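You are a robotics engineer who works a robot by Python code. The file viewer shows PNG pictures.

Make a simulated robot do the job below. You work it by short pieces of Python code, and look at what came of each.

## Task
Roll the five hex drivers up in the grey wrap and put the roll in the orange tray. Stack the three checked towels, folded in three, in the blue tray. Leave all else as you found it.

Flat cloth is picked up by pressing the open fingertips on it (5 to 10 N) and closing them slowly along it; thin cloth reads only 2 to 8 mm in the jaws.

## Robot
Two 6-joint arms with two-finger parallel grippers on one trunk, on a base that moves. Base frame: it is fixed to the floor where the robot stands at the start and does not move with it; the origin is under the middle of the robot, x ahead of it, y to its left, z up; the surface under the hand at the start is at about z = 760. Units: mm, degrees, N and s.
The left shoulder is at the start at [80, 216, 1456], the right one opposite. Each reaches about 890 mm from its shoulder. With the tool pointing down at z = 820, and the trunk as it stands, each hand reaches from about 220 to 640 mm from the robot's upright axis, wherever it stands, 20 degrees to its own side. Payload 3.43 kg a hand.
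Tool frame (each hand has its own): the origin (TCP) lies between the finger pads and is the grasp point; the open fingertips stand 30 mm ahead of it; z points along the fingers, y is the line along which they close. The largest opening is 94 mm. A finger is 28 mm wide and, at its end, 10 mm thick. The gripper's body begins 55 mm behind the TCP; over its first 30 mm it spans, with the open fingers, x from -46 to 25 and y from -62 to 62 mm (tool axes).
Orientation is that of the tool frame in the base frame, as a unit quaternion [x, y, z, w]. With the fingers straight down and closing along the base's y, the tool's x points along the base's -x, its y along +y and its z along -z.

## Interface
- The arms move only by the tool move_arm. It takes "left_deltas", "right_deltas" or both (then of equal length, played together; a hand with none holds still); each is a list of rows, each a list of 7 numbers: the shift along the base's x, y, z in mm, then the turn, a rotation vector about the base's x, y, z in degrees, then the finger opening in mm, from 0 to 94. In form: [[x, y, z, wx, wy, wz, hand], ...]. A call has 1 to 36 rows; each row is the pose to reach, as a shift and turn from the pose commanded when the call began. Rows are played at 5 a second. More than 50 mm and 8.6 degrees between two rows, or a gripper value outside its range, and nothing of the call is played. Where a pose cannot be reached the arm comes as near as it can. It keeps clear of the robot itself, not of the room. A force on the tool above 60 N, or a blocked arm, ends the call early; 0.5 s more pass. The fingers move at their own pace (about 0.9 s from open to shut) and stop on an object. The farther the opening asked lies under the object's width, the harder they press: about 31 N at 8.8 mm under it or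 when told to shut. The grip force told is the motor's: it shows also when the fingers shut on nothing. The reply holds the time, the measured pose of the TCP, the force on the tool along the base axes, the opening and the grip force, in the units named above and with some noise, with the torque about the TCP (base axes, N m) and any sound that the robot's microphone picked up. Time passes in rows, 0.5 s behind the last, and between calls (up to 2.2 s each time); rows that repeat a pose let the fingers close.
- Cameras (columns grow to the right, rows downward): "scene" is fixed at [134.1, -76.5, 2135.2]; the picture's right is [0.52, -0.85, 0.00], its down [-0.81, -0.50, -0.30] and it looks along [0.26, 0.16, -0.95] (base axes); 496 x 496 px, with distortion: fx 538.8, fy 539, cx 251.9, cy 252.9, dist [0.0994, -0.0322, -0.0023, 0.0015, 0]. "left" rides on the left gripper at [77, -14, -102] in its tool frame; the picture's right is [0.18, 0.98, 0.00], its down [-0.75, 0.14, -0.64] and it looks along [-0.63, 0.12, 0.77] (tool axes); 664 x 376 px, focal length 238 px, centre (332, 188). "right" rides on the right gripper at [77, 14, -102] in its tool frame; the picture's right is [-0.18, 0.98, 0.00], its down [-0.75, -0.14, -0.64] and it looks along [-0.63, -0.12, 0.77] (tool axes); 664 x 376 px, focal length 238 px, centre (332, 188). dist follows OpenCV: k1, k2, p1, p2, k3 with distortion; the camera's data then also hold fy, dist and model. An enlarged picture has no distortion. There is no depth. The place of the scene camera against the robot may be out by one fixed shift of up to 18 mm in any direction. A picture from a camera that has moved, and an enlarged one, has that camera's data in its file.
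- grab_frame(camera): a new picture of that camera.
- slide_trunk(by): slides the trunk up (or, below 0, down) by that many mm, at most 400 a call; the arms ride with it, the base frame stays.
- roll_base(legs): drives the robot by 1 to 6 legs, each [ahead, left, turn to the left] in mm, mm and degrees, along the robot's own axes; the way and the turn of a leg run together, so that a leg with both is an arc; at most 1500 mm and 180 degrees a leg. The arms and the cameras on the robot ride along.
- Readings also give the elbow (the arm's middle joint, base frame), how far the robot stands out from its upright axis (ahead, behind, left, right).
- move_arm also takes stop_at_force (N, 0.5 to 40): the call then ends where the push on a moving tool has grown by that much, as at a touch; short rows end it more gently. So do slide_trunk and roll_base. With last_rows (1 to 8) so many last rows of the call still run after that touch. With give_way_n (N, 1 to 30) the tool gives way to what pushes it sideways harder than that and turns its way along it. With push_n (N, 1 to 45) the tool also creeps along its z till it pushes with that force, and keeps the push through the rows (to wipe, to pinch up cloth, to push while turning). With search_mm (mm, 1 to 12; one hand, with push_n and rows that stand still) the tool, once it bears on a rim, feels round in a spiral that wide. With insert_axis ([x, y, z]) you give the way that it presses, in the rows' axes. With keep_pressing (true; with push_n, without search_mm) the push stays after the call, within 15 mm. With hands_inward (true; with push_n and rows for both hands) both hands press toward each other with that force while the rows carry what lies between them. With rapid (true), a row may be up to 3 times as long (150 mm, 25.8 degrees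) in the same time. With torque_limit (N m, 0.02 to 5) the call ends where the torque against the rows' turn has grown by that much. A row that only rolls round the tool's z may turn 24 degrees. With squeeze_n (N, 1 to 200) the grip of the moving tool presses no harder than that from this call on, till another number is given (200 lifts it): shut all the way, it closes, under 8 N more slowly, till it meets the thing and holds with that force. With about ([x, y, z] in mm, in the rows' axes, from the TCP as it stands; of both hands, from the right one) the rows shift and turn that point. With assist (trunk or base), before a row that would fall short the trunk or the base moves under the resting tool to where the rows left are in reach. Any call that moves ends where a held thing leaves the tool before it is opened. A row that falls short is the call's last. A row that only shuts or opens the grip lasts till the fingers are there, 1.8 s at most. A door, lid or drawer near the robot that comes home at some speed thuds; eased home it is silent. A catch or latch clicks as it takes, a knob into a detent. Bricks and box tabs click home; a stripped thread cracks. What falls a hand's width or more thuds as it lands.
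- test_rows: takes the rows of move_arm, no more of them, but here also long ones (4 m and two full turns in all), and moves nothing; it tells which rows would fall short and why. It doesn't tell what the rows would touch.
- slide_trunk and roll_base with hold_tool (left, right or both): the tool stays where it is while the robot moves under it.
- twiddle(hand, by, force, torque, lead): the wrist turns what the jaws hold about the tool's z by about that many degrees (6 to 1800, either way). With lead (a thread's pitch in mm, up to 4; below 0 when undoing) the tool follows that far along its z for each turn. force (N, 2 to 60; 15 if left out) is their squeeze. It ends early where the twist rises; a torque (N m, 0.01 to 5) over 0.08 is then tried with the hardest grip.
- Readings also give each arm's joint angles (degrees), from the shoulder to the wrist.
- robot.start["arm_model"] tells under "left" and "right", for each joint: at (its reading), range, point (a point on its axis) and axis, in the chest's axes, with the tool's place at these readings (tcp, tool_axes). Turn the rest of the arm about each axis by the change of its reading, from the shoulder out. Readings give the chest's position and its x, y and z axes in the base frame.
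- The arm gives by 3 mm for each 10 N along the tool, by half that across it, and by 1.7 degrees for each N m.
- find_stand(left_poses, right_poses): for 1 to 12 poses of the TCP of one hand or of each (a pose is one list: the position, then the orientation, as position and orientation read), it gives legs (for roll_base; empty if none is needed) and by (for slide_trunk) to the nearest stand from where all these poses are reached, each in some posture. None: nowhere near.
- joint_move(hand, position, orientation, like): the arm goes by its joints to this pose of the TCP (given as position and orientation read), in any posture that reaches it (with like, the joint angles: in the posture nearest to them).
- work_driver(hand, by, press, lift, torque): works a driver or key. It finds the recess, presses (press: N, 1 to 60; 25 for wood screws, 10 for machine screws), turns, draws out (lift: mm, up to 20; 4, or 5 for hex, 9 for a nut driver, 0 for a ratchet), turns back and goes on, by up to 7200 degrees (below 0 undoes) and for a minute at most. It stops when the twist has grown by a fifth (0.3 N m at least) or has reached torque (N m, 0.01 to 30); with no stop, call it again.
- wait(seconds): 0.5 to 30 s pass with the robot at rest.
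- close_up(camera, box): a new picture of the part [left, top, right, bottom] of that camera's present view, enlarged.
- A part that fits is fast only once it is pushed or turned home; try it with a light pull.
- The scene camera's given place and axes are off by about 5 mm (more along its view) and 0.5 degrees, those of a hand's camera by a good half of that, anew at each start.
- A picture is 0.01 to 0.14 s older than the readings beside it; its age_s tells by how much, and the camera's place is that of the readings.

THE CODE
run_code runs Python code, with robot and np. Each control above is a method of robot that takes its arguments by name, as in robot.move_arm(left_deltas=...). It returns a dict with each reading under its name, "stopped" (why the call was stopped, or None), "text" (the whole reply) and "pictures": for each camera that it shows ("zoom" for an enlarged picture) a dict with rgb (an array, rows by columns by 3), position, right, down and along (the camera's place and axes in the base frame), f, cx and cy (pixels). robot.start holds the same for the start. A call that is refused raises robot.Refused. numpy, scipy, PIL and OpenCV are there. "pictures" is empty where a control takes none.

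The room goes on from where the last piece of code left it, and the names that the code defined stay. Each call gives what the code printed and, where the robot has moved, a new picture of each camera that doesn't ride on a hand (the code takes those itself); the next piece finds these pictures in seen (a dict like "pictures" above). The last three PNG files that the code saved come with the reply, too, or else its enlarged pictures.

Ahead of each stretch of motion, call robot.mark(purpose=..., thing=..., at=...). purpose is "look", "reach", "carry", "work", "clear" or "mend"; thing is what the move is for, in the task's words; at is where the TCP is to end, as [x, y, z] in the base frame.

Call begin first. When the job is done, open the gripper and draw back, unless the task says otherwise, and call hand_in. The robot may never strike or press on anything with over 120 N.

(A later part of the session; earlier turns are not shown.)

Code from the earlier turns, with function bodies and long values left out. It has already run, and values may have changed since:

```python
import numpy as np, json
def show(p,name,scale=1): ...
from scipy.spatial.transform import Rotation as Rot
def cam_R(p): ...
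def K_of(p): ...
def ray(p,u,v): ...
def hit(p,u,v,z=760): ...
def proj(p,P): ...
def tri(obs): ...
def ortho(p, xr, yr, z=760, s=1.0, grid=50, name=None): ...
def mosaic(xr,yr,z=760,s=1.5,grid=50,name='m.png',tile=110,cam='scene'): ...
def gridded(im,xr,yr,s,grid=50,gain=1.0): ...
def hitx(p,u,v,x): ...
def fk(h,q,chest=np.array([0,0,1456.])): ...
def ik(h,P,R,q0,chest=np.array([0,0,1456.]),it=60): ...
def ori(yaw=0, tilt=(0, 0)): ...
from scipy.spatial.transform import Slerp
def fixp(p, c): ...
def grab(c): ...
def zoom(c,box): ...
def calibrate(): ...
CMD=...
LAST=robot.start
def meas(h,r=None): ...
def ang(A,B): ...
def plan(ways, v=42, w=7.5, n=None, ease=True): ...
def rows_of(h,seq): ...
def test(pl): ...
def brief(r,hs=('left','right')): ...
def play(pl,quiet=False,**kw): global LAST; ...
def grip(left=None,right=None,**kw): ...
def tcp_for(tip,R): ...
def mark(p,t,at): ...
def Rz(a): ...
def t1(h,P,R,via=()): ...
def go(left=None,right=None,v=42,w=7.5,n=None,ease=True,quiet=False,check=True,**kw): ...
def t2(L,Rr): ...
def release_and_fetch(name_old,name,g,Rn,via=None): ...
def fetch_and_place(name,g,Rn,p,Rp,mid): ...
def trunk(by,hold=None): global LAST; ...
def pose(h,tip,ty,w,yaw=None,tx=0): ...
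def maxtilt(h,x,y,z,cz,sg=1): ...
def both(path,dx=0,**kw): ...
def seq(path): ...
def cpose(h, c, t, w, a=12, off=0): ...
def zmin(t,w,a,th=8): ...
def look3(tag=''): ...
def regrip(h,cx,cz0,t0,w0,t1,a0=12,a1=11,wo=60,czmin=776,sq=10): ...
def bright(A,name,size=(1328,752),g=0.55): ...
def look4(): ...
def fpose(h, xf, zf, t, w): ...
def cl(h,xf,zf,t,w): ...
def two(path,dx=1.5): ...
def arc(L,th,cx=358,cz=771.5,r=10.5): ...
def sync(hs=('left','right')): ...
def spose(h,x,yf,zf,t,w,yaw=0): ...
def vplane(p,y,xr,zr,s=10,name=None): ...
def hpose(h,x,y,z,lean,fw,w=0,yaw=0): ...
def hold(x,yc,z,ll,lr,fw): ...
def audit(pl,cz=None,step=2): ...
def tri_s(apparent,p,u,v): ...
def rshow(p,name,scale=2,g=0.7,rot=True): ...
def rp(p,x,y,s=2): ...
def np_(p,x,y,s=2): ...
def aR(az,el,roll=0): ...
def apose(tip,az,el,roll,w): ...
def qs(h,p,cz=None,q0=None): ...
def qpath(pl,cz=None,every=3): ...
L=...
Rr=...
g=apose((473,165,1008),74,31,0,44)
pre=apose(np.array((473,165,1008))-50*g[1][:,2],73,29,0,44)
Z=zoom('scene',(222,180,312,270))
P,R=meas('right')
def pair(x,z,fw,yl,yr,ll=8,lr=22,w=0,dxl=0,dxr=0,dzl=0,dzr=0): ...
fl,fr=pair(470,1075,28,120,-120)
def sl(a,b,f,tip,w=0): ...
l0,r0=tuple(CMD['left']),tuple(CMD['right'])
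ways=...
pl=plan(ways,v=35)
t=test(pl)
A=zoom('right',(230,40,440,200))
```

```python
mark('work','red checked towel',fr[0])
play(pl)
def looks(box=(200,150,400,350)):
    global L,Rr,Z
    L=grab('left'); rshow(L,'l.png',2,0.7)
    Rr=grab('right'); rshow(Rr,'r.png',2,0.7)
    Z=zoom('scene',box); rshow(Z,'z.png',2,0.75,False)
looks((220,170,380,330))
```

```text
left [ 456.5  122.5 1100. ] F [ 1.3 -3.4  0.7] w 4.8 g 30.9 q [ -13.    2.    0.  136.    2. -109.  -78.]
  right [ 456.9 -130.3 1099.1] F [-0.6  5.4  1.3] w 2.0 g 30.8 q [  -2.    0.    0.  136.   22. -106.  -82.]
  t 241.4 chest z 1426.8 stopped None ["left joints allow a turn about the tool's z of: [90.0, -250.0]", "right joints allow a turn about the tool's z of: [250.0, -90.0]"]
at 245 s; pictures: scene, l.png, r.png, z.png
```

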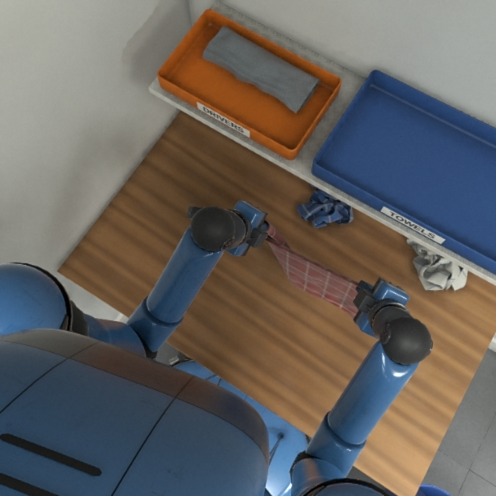

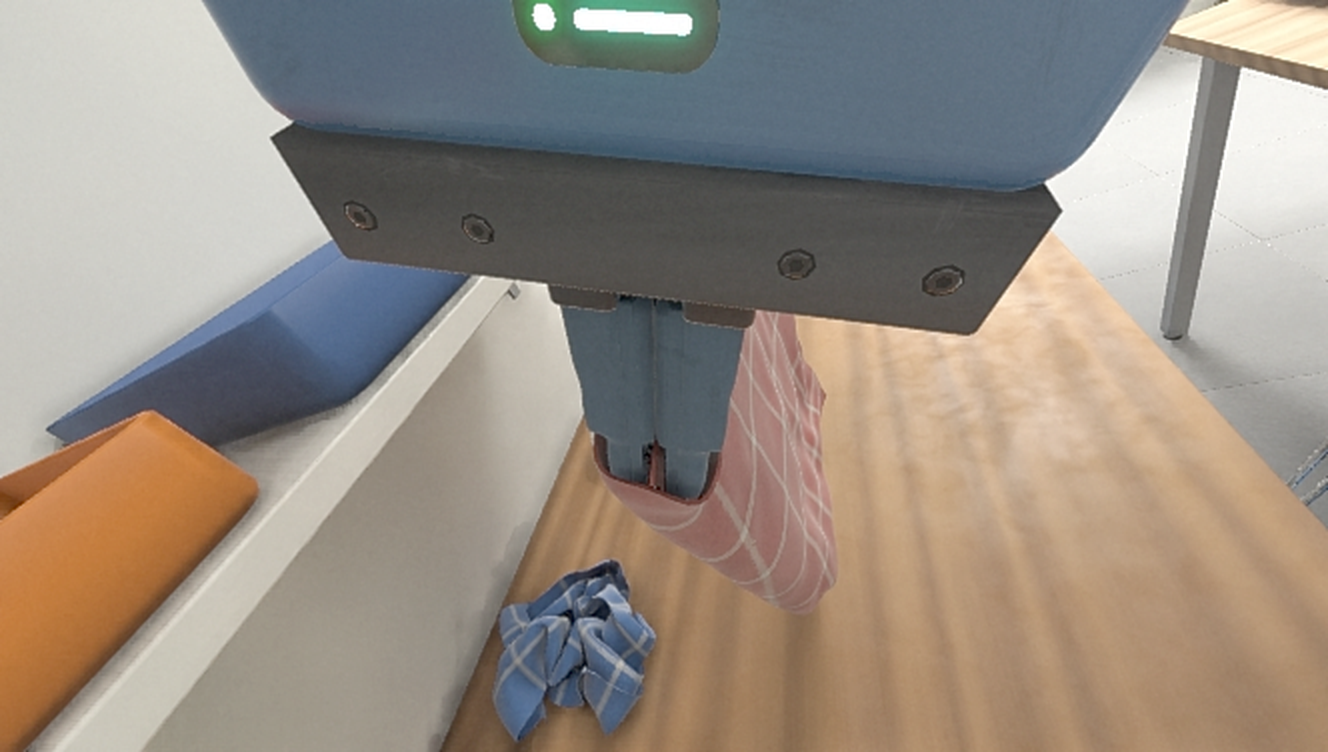

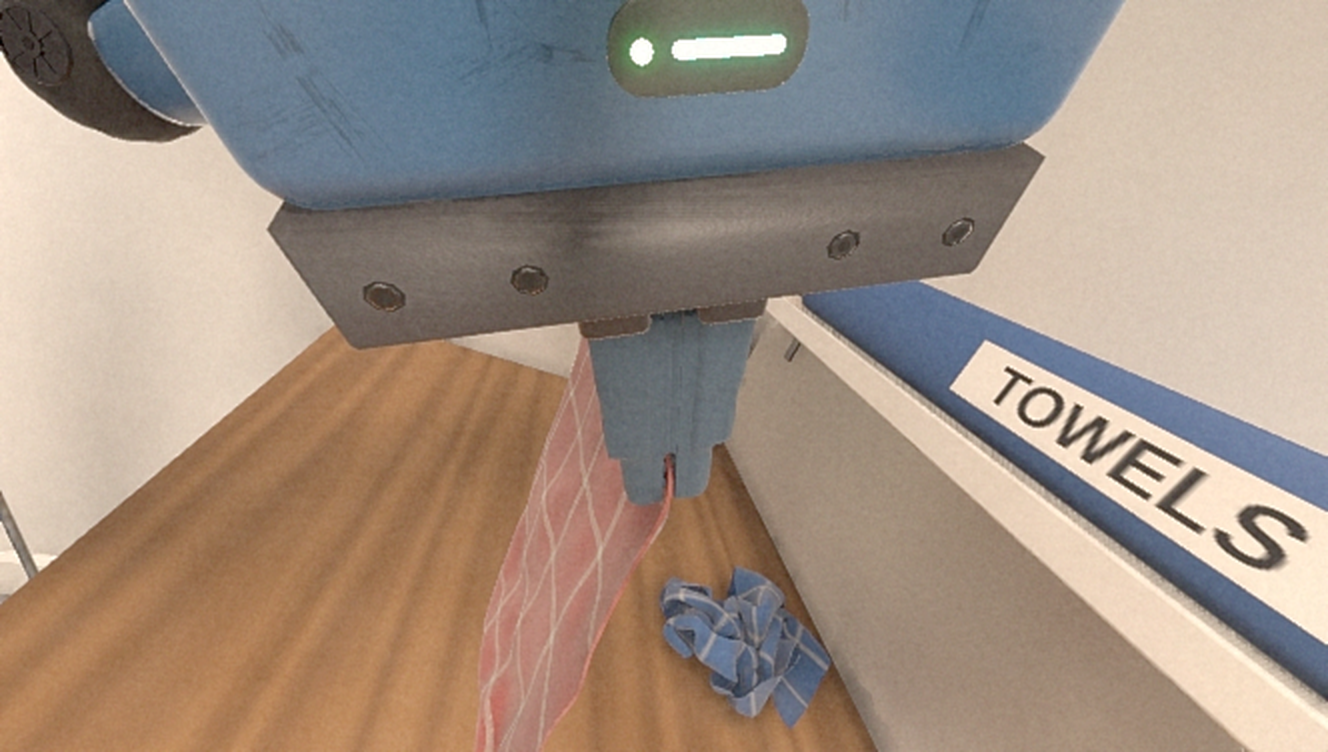

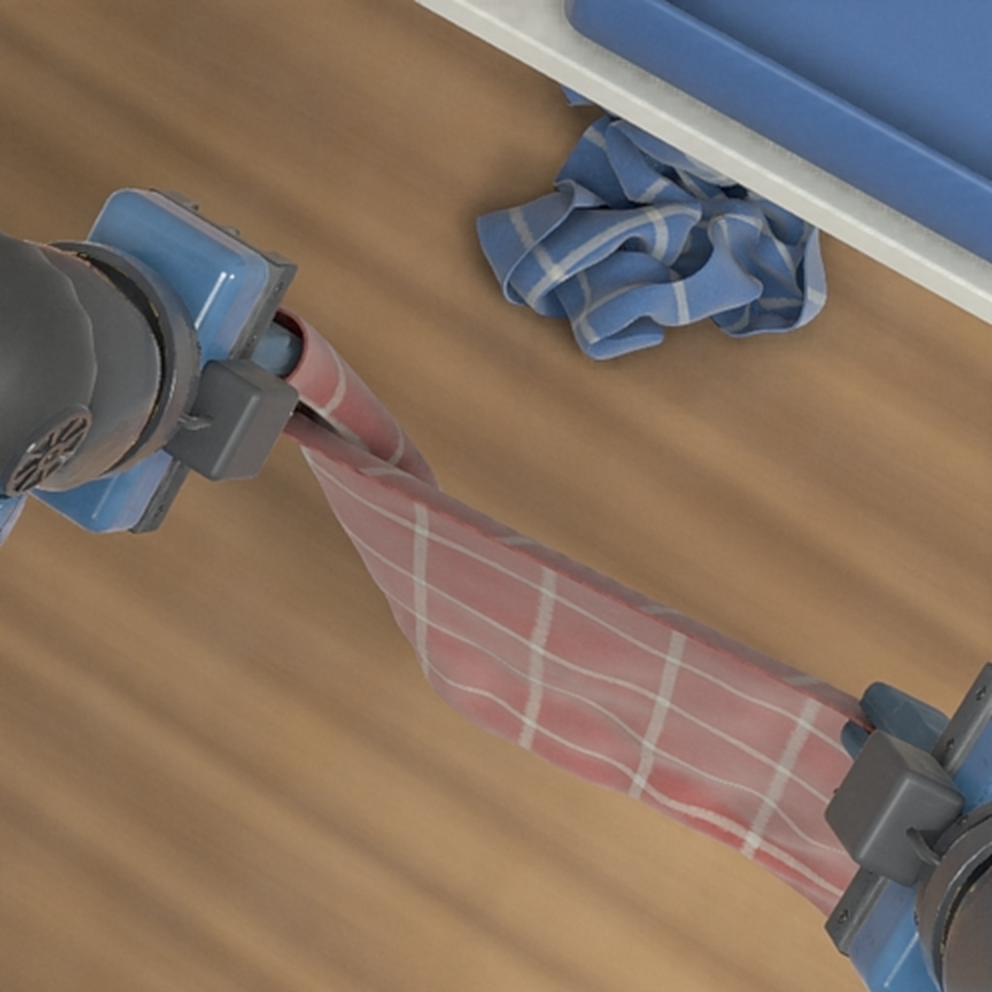

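```python
def roll_with(h,deg,n,other=None,shift=None):
    global LAST
    P,R,w=CMD[h]; ax=R[:,2]; f=np.arange(1,n+1)/n
    kw={h+'_deltas':[[0,0,0,*(ax*deg*a),w] for a in f]}
    if other: kw[other+'_deltas']=[[*(np.array(shift,float)*a),0,0,0,CMD[other][2]] for a in f]
    kw={k:[[float(x) for x in r] for r in v] for k,v in kw.items()}
    t=robot.test_rows(**kw)['text']
    if 'every row is in reach' not in t: raise RuntimeError(t)
    r=robot.move_arm(**kw);LAST=r
    CMD[h][1]=Rot.from_rotvec(ax*np.radians(deg)).as_matrix()@R
    if other: CMD[other][0]=CMD[other][0]+shift
    brief(r);return r
mark('work','red checked towel',CMD['left'][0])
roll_with('left',-138,6,'right',[0,-12,0])
looks((220,170,380,330))
```

```text
left [ 456.6  124.4 1100.1] F [ 1.6  1.1 -1.6] w 4.9 g 30.6 q [ -12.    2.    0.  136.    2. -110.   60.]
  right [ 457.1 -142.8 1098.4] F [-1.5  0.3 -0.7] w 2.0 g 30.5 q [   1.    0.    0.  135.   24. -106.  -83.]
  t 247.5 chest z 1426.8 stopped None ["left joints allow a turn about the tool's z of: [230.0, -110.0]", "right joints allow a turn about the tool's z of: [250.0, -80.0]"]
at 251 s; pictures: scene, l.png, r.png, z.png
```

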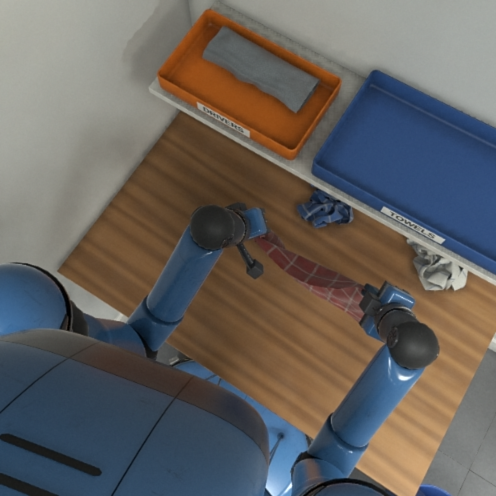

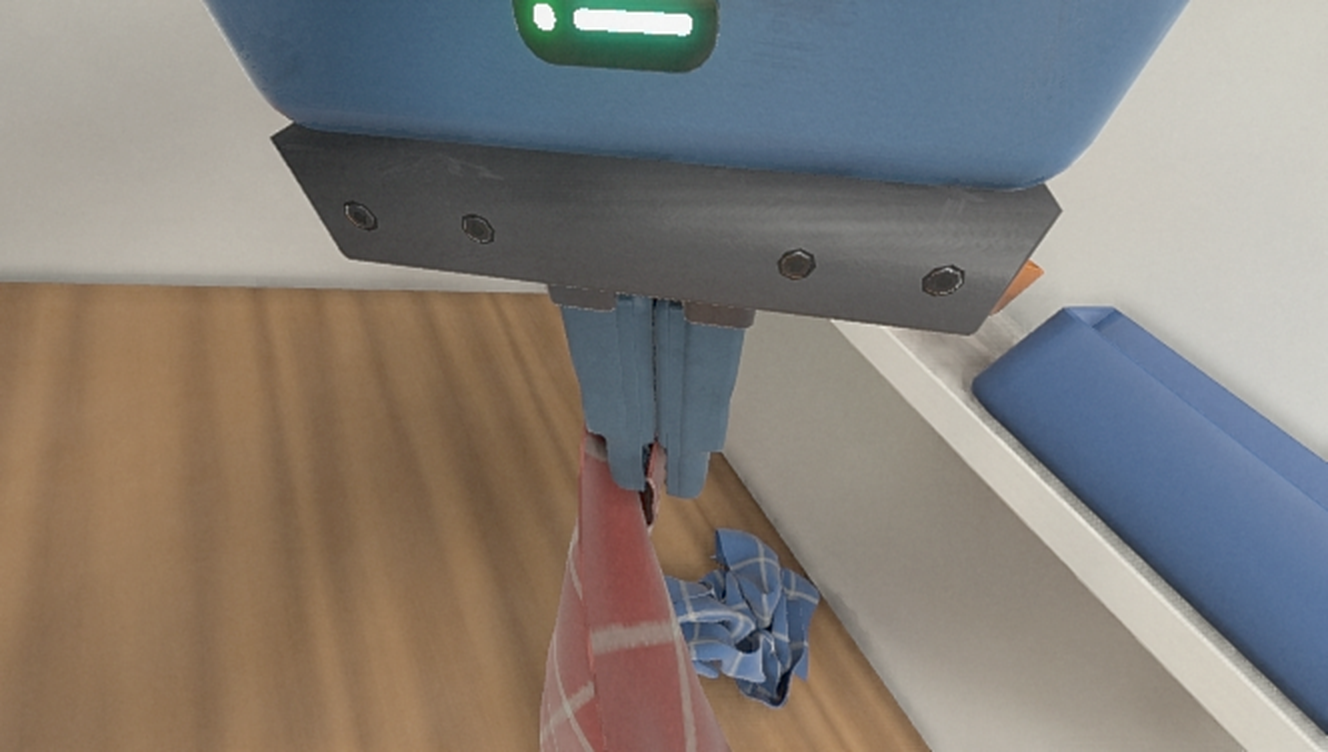

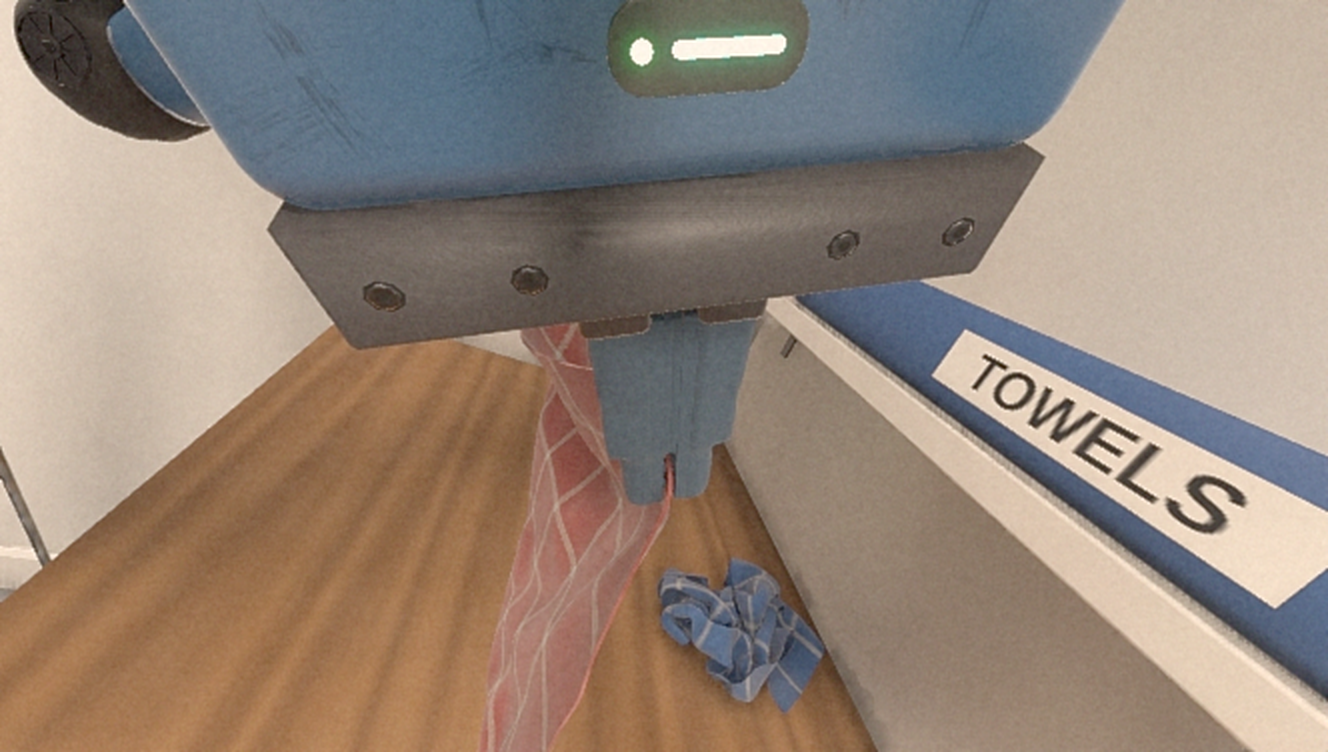

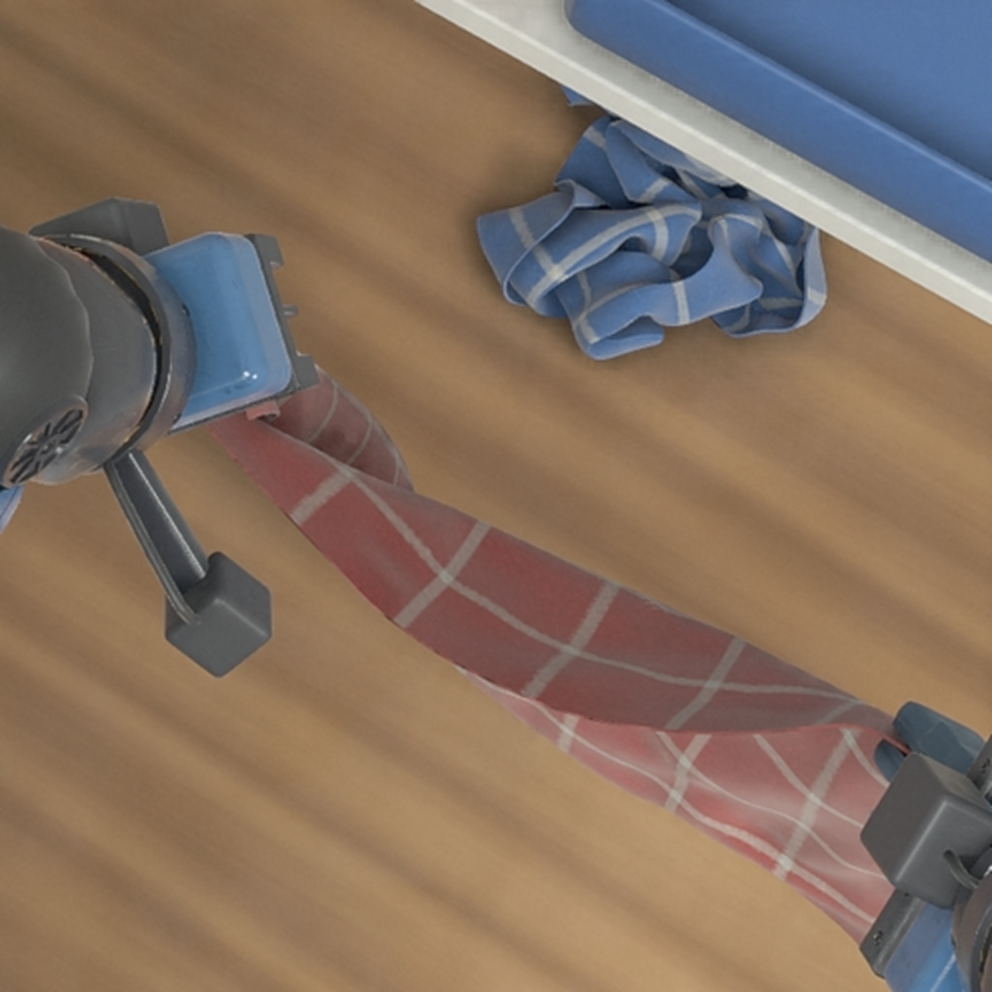

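```python
roll_with('left',-96,4,'right',[0,-32,0])
looks((220,170,390,340))
```

```text
left [ 456.5  124.1 1099.9] F [ 0.5  1.3 -1.4] w 4.9 g 31.2 q [ -13.    2.    0.  136.    2. -110.  156.]
  right [ 456.9 -175.1 1098.6] F [-1.  -0.9  1. ] w 2.0 g 31.1 q [   7.    1.    0.  135.   27. -108.  -88.]
  t 255.6 chest z 1426.8 stopped None ["left joints allow a turn about the tool's z of: [320.0, -10.0]", "right joints allow a turn about the tool's z of: [260.0, -80.0]"]
at 259 s; pictures: scene, l.png, r.png, z.png
```

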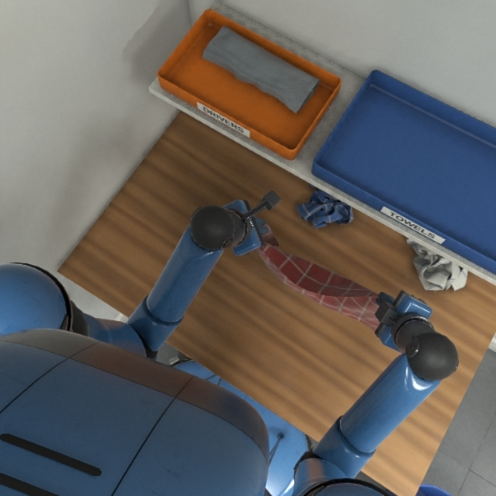

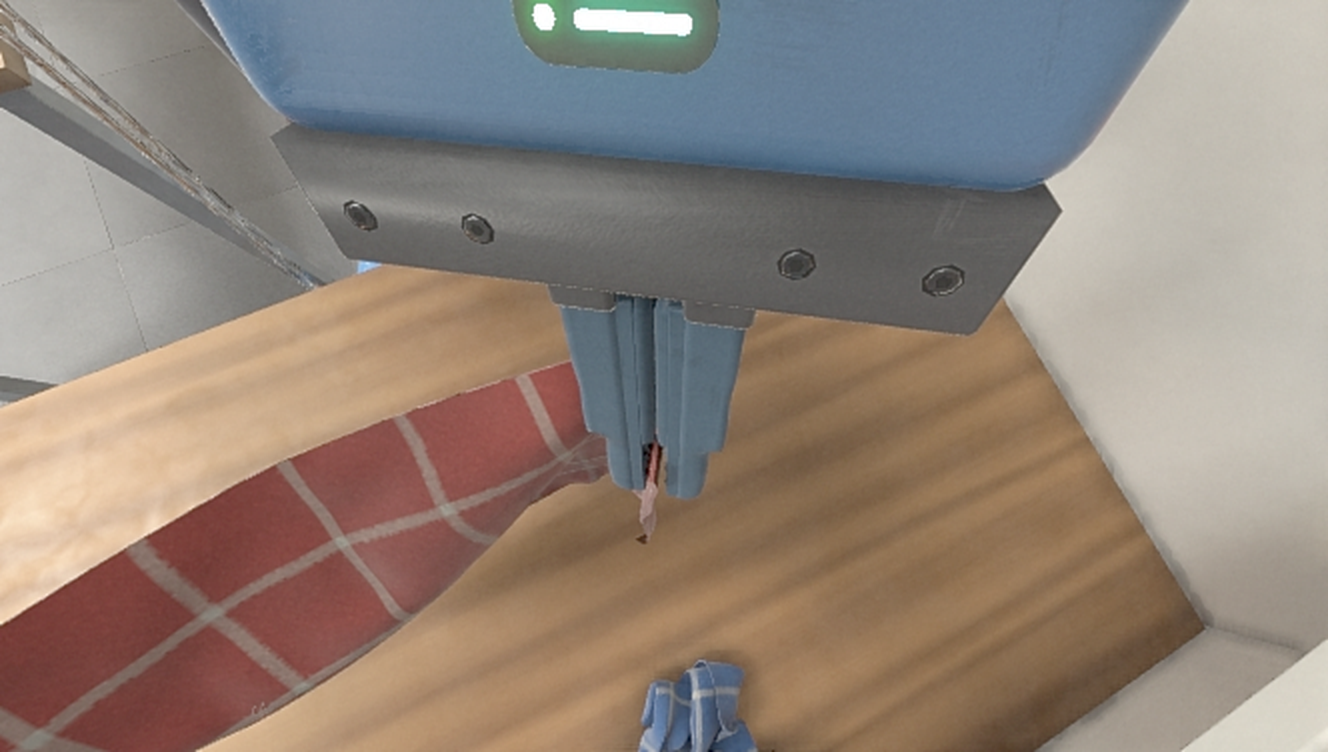

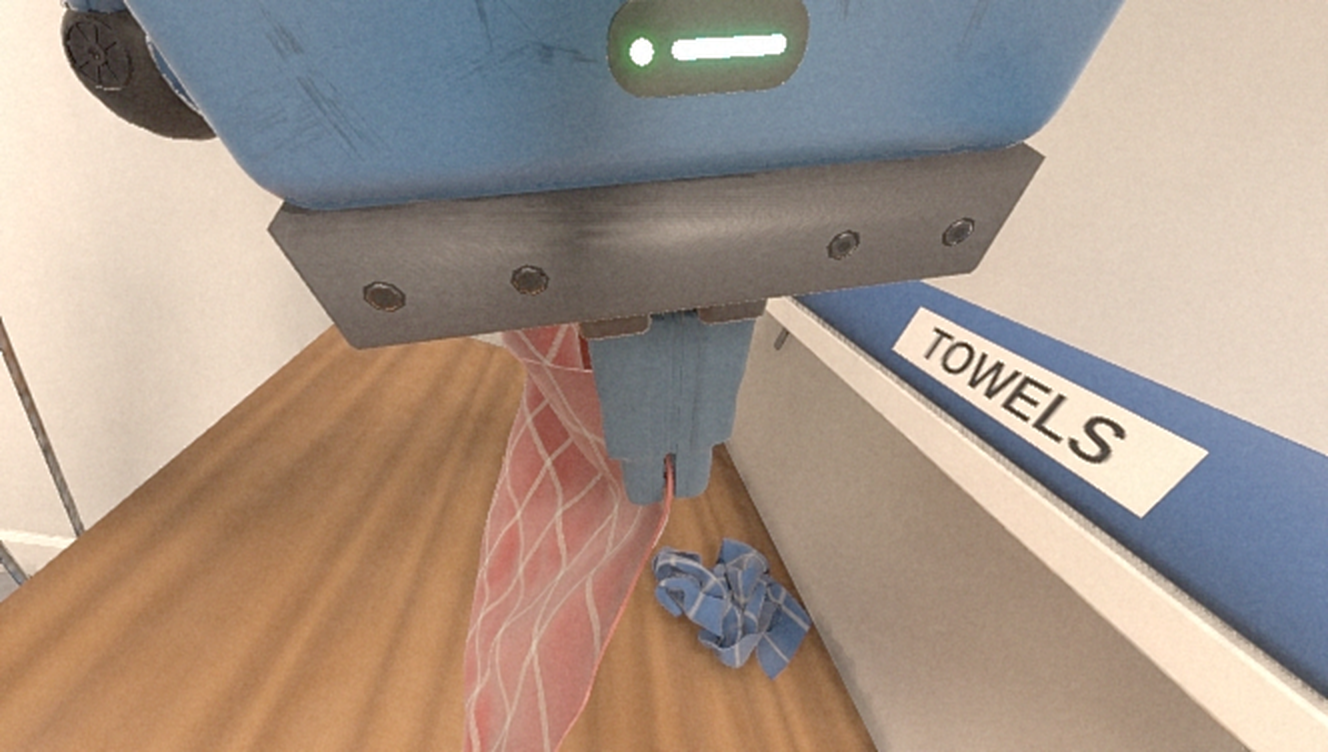

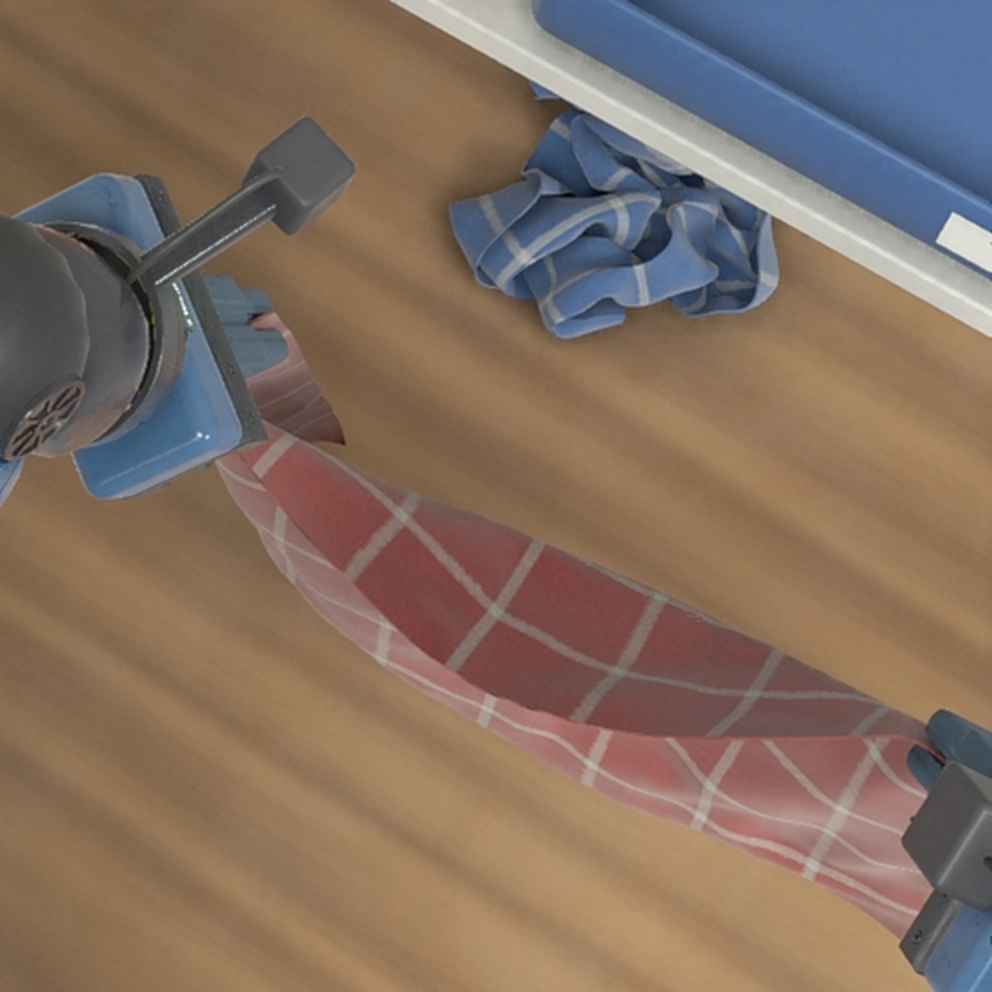

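```python
print('corner',tri([rp(L,641,541),np_(Z,345,442)]))
pts=[((520,376),(258,473)),((398,416),(348,575)),((280,460),(450,668)),((130,545),(576,717))]
X=[tri([rp(L,*a),np_(Z,*b)]) for a,b in pts]
for x in X: print(x)
print([np.linalg.norm(X[i+1][0]-X[i][0]) for i in range(3)])
for h in('left','right'):
    P,R=meas(h);print(h,P+30*R[:,2])
```

```text
corner (array([522.7,  98.1, 860.4]), [0.5635301680989828, 0.5635301680988735])
(array([ 430. ,   89.6, 1076.8]), [0.09009655501149744, 0.09009655501147075])
(array([ 420.1,   45.6, 1056.8]), [0.18786982992603207, 0.18786982992606965])
(array([ 413.5,   -1.2, 1042.2]), [0.05567244195029738, 0.05567244195024804])
(array([ 420.6,  -48.4, 1046.3]), [0.18715390305072913, 0.18715390305087692])
[np.float64(49.33582266502671), np.float64(49.50660638284723), np.float64(47.95788363452182)]
left [ 470.4  120.  1073.6]
right [ 470.1 -163.8 1074.1]
at 259 s; pictures: none, as the robot has not moved
```

```python
def tipof(h):
    P,R,_=CMD[h];return P+30*R[:,2]
def rel(h,tip,yaw=0,pitch=0,w=None,R0=None,hd=0):
    # present orientation, pitched about the hands' line (heading hd), then turned about z
    R0=CMD[h][1] if R0 is None else R0
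    ax=Rot.from_euler('z',hd,degrees=True).apply([0,1,0])
    R=Rot.from_euler('z',yaw,degrees=True).as_matrix()@Rot.from_rotvec(-ax*np.radians(pitch)).as_matrix()@R0
    return (tcp_for(tip,R),R,CMD[h][2] if w is None else w)
pl=plan({'left':[rel('left',(540,205,1018),-12)],'right':[rel('right',(475,-98,1018),-12)]},v=30); t=test(pl); print(len(pl['left']),t); audit(pl); qpath(pl,every=9)
mark('carry','red checked towel',pl['left'][-1][0])
play(pl)
looks((190,160,360,330))
```

```text
6 every row is in reach
  left least clearance (43, 5, 'hand', [497.0, 228.0, 1105.0], 1100) max y 308
  right least clearance (115, 3, 'hand', [425.0, -148.0, 1117.0], 1100) max y -68
  left 0 [ -10.    2.    0.  135.    4. -108.  153.] 0.0
  left 5 [   7.    7.    0.  118.   17. -100.  130.] 0.0
  right 0 [   5.   -0.    0.  135.   25. -107.  -86.] 0.0
  right 5 [-11.  -6.   0. 130.  10. -90. -70.] 0.0
  left [ 527.5  212.4 1043.1] F [ 0.   1.1 -1.4] w 4.9 g 31.1 q [   7.    7.    0.  118.   17. -100.  130.]
  right [ 460.2 -106.3 1041.1] F [ 0.3 -0.1  1.2] w 2.0 g 31.1 q [-11.  -6.   0. 130.  10. -90. -70.]
  t 264.1 chest z 1426.8 stopped None ["left joints allow a turn about the tool's z of: [300.0, -40.0]", "right joints allow a turn about the tool's z of: [240.0, -100.0]"]
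at 268 s; pictures: scene, l.png, r.png, z.png
```

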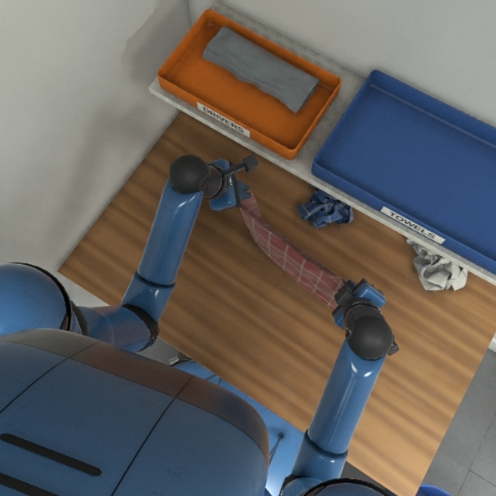

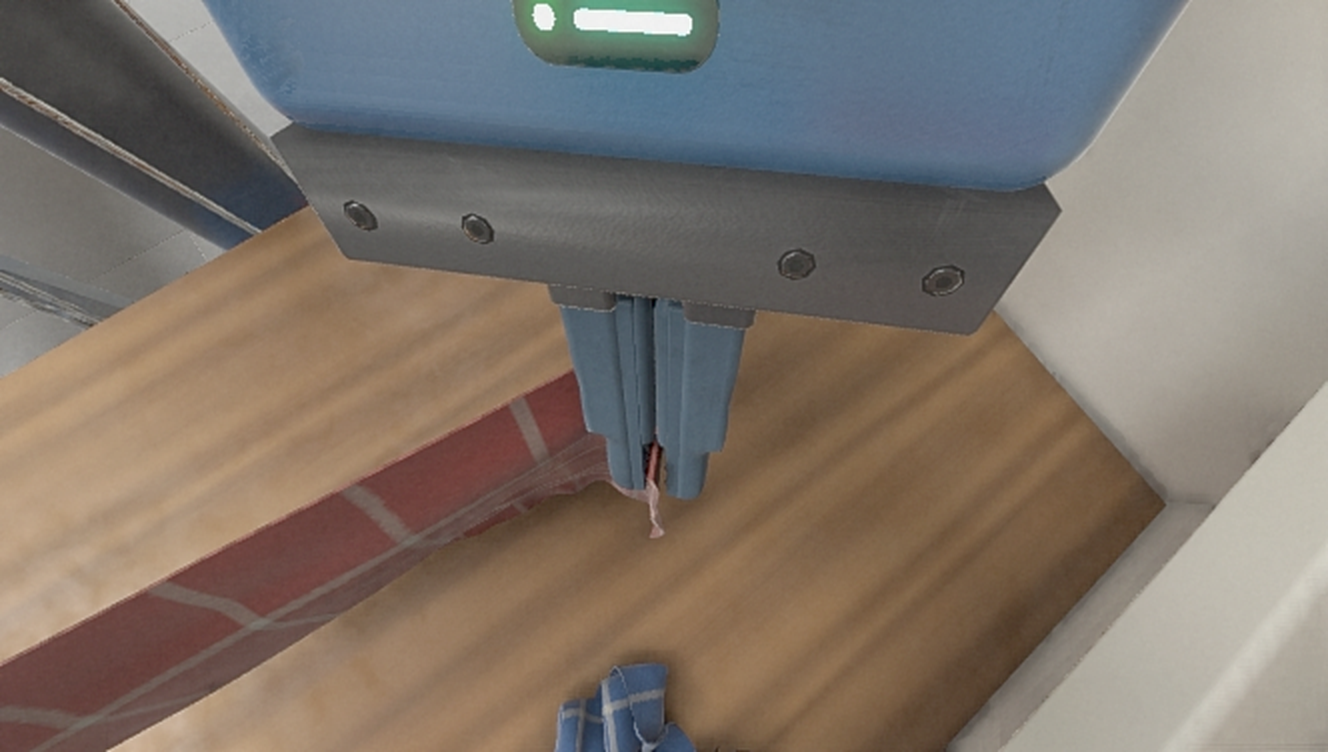

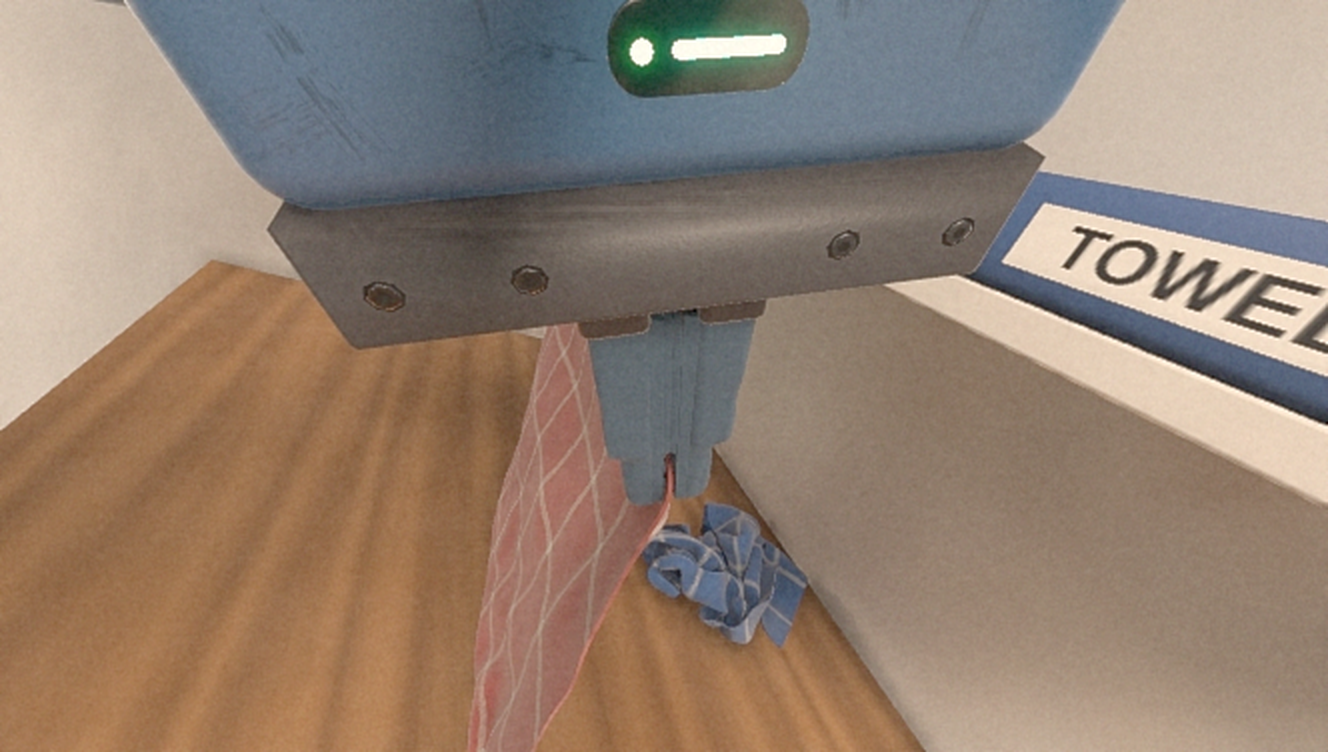

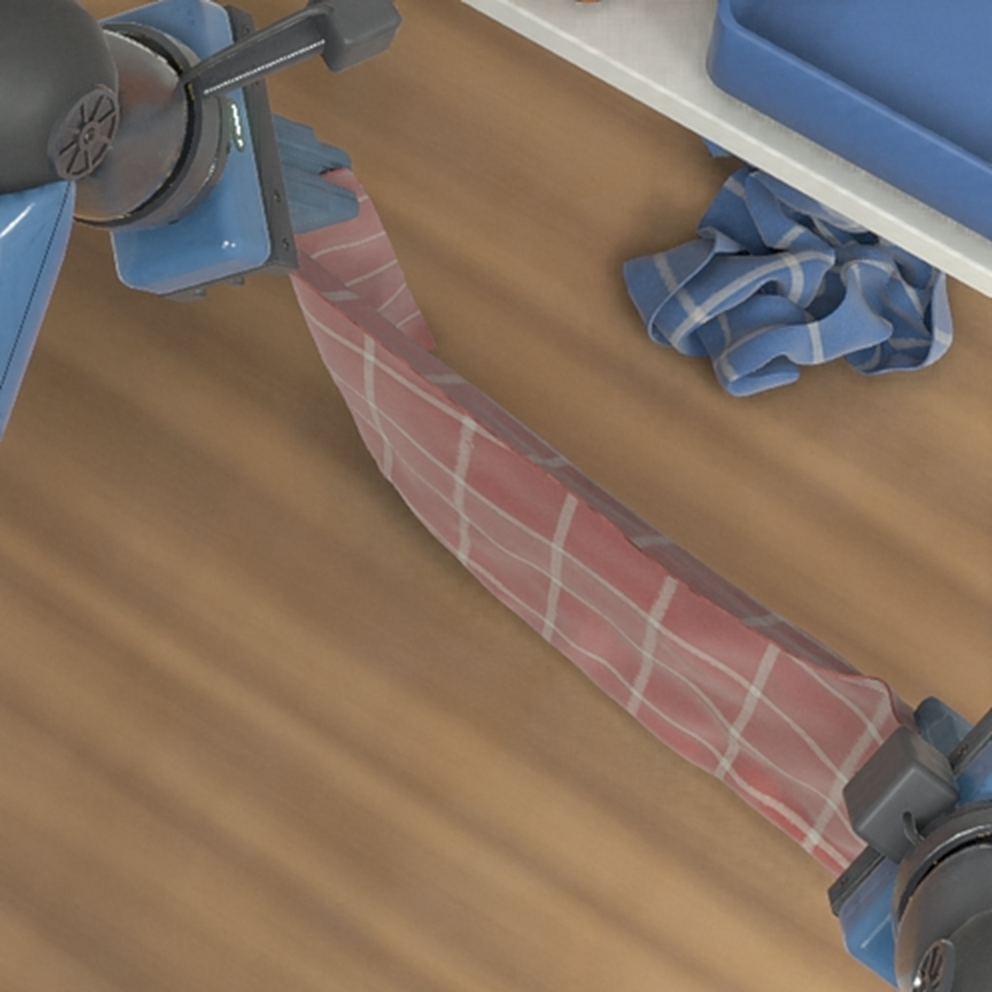

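```python
d=np.array([-np.cos(np.radians(12)),np.sin(np.radians(12)),0]); n=np.array([np.sin(np.radians(12)),np.cos(np.radians(12)),0])
tl,tr=tipof('left'),tipof('right')
def W(s,z,pitch,sp=0):
    return (rel('left',np.r_[(tl+d*s+n*sp)[:2],z],0,pitch,hd=-12),rel('right',np.r_[(tr+d*s-n*sp)[:2],z],0,pitch,hd=-12))
ws=[W(25,975,-2,1),W(110,885,-8,2),W(195,808,-14,2),W(240,776,-17,2)]
pl=plan({'left':[a for a,b in ws],'right':[b for a,b in ws]},v=[26,30,30,22]); t=test(pl); print(len(pl['left']),t); audit(pl); qpath(pl,every=6)
if 'every row is in reach' in t:
    mark('work','red checked towel',pl['left'][-1][0])
    play(pl)
    L=grab('left'); rshow(L,'l.png',2,0.7)
    Rr=grab('right'); rshow(Rr,'r.png',2,0.7)
    m=mosaic((180,680),(-220,380),762,s=1.8,name='m.png')
```

```text
14 every row is in reach
  left least clearance (48, 0, 'hand', [493.0, 230.0, 1094.0], 1100) max y 346
  right least clearance (49, 13, 'hand', [215.0, -83.0, 867.0], 700) max y -25
  left 0 [  7.   6.   0. 117.  17. -99. 129.] 0.0
  left 6 [ 13. -11.   0. 114.  15. -89. 119.] 0.0
  left 12 [ 23. -22.   0. 106.  13. -80. 107.] 0.0
  left 13 [ 24. -23.   0. 106.  13. -79. 106.] 0.0
  right 0 [-11.  -8.   0. 130.  10. -89. -70.] 0.0
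  right 6 [-19. -24.   0. 122.  10. -70. -63.] 0.0
  right 12 [-39. -32.   0. 110.   6. -53. -44.] 0.0
  right 13 [-41. -33.   0. 109.   6. -52. -42.] 0.0
  left [301.9 261.8 804. ] F [ 2.3 -0.7 -0.1] w 5.1 g 31.1 q [ 24. -22.   0. 106.  13. -79. 106.]
  right [232.  -59.5 802.2] F [ 1.1 -1.1  1.9] w 2.0 g 31.4 q [-42. -33.   0. 109.   5. -51. -40.]
  t 273.8 chest z 1426.8 stopped None ["left joints allow a turn about the tool's z of: [270.0, -60.0]", "right joints allow a turn about the tool's z of: [210.0, -130.0]"]
at 274 s; pictures: scene, l.png, r.png, m.png
```

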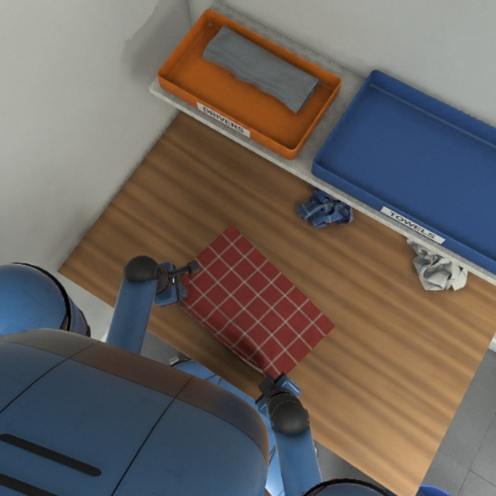

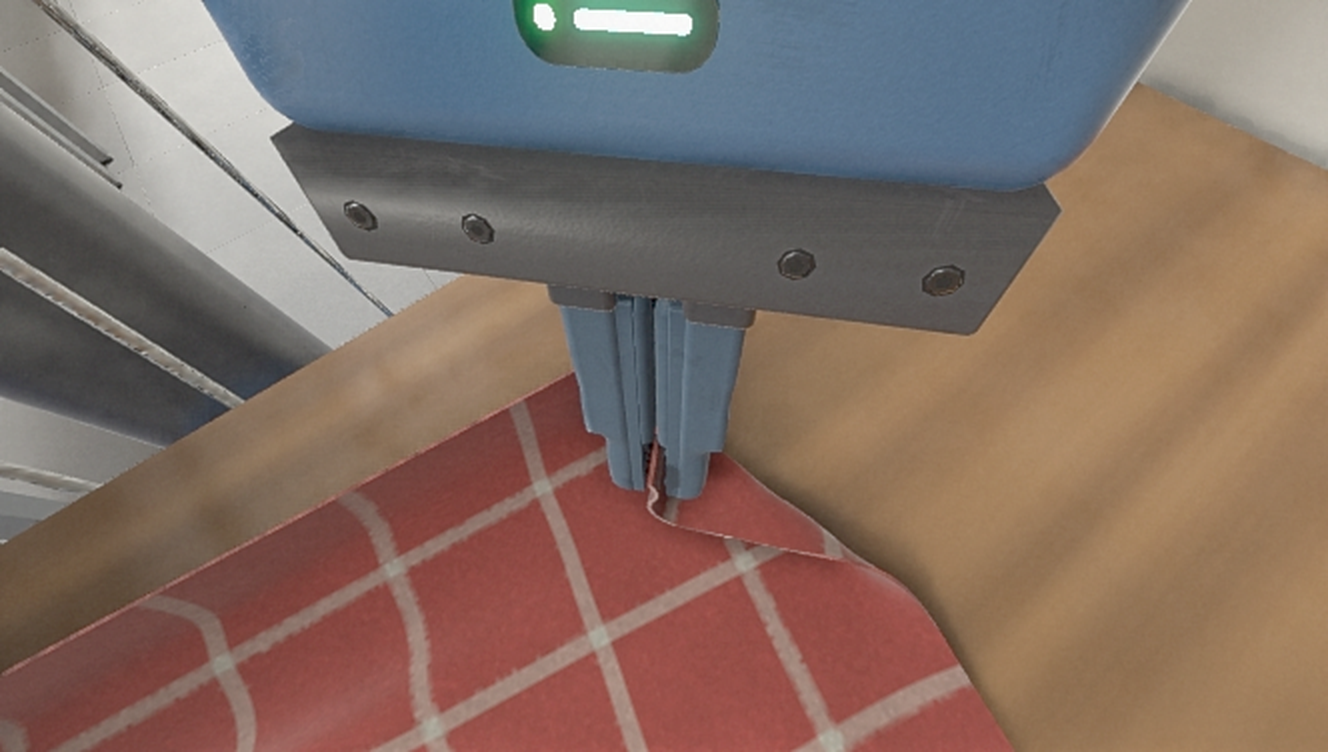

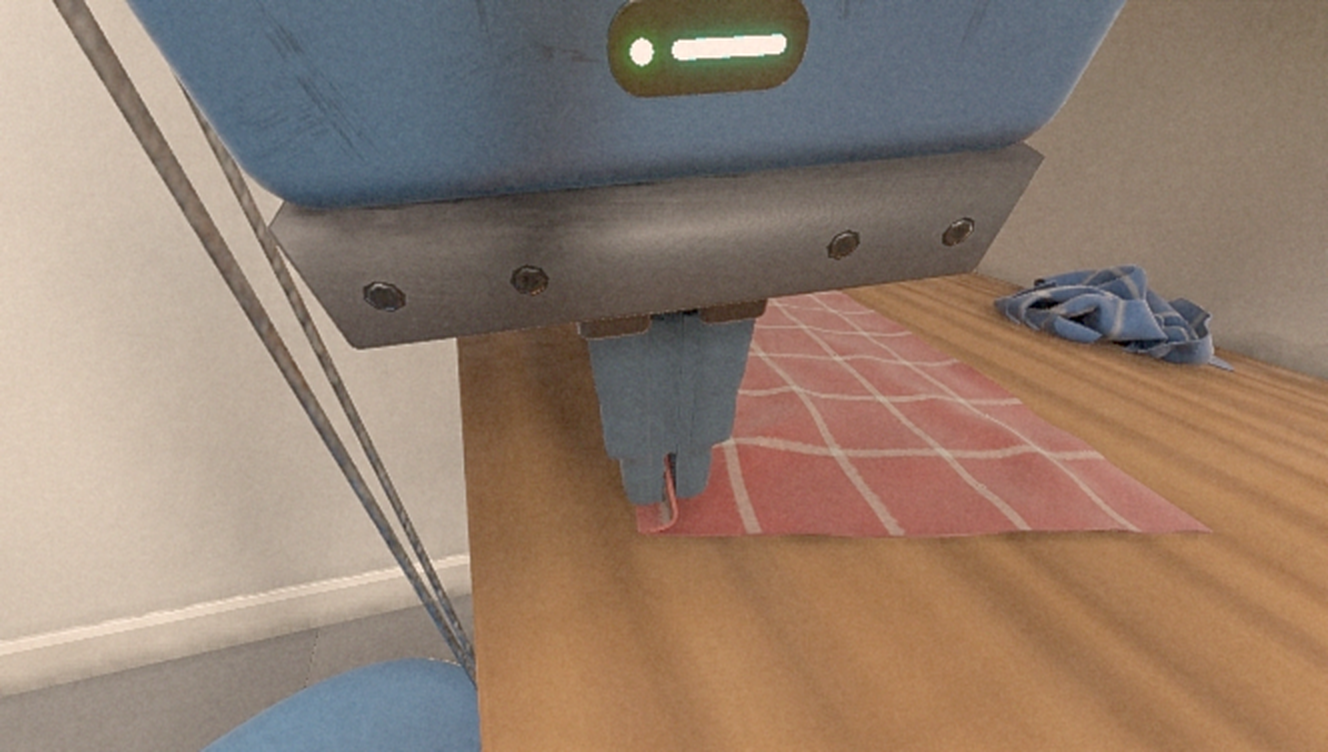

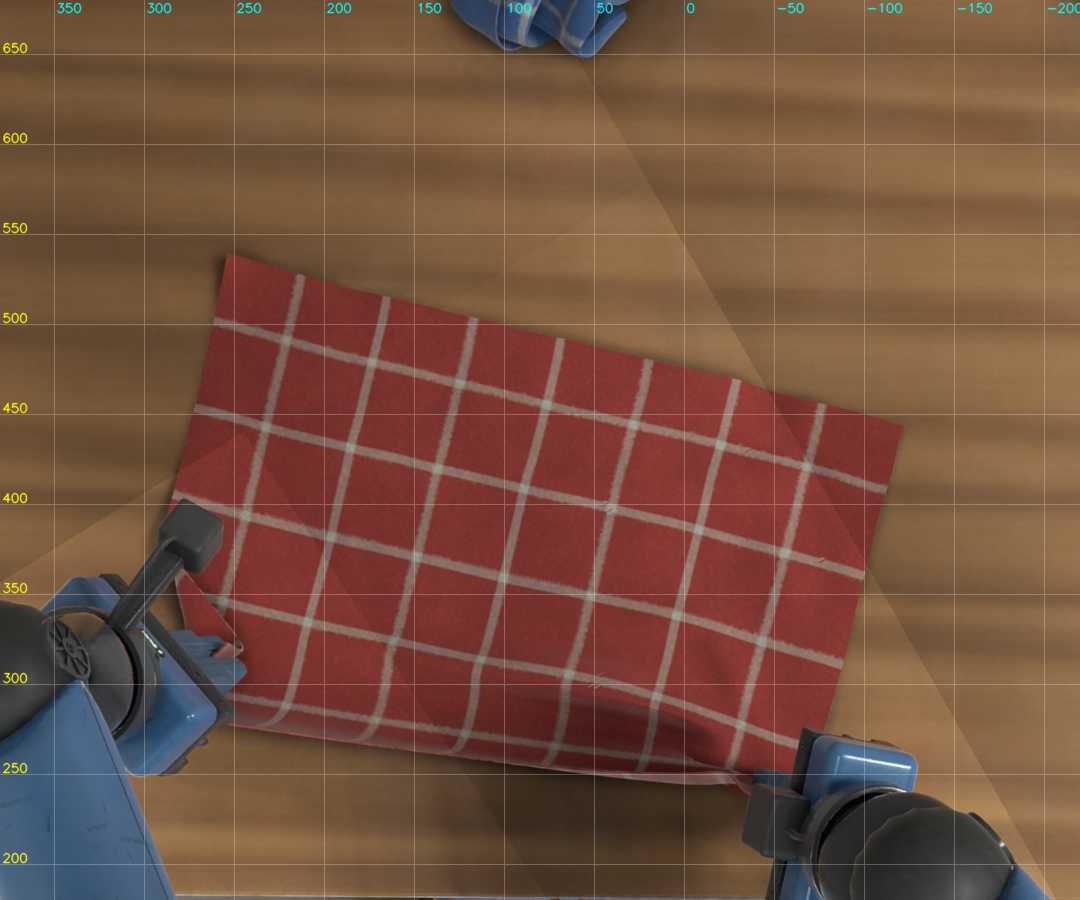

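```python
print(tipof('left'),tipof('right'))
wl=[rel('left',(268,270,772),52,0,hd=-12)]
wr=[rel('right',(206,-44,769),0,-3,hd=-12)]
pl=plan({'left':wl,'right':wr},v=20); t=test(pl); print(len(pl['left']),t); audit(pl); qpath(pl,every=9)
pn=hpose('left',238,61,763,0,0,34,-14); pf=hpose('right',445,6,763,0,0,34,166)
print(qs('left',pn),qs('right',pf,q0=[-20,0,0,90,0,-90,0]))
```

```text
[305.7 256.9 776. ] [239.8 -50.1 776. ]
8 left hand would fall short: row 1, 2, 3, 4, 5, 6, 7, 8 (row 1: the arm would meet the robot's body; short by 3.0 mm and 4.0 degrees; no clear posture reaches the last pose from here; it does with the base 71.0 mm ahead and 71.0 to the left; it does with the tool turned by [15.0, 1.0, 4.0] degrees about the base axes; with assist the robot looks for a place from which the rows are in reach)
  left least clearance (51, 6, 'hand', [247.0, 269.0, 869.0], 700) max y 344
  right least clearance (43, 7, 'hand', [186.0, -78.0, 861.0], 700) max y -20
  left 0 [ 24. -23.   0. 106.  13. -78. 109.] 0.0
  left 7 [ 21. -32.   0. 111.   4. -66. 161.] 0.0
  right 0 [-42. -33.   0. 109.   6. -52. -41.] 0.0
  right 7 [-50. -34.   0. 109.   5. -51. -32.] 0.0
(array([-44., -20.,   0., 103.,   0., -83.,  30.]), np.float64(0.0)) (array([ -31.,   13.,    0.,   68.,    0.,  -81., -135.]), np.float64(0.0))
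at 274 s; pictures: scene
```

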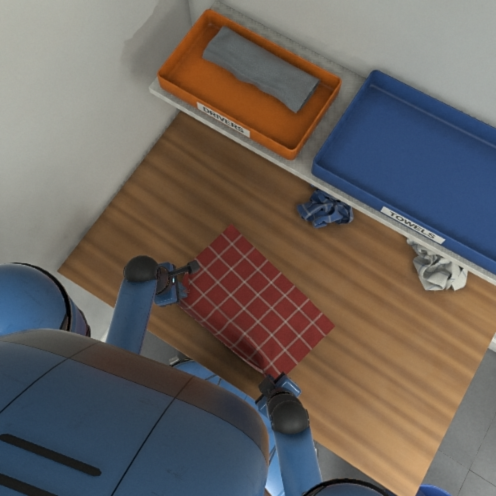

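```python
def rel2(h,tip,yaw,pitch,lean,w=None):
    R=Rot.from_euler('x',lean,degrees=True).as_matrix()@rel(h,tip,0,pitch,hd=-12)[1]
    R=Rot.from_rotvec(-R[:,2]*np.radians(yaw)).as_matrix()@R
    return (tcp_for(tip,R),R,CMD[h][2] if w is None else w)
for pitch,lean in((-22,0),(-18,10),(-26,6)):
    wl=[rel2('left',(270,268,772),45,pitch,lean)]
    pl=plan({'left':wl,'right':wr},v=20); t=test(pl); print(pitch,lean,len(pl['left']),t[:150],qs('left',wl[0]))
```

```text
-22 0 9 every row is in reach (array([ 17., -15.,   0., 100.,   2., -98., 160.]), np.float64(0.0))
-18 10 8 every row is in reach (array([ 10., -19.,   0., 103.,  -5., -92., 169.]), np.float64(0.0))
-26 6 9 every row is in reach (array([  11.,  -14.,    0.,   98.,   -4., -100.,  168.]), np.float64(0.0))
at 274 s; pictures: scene
```

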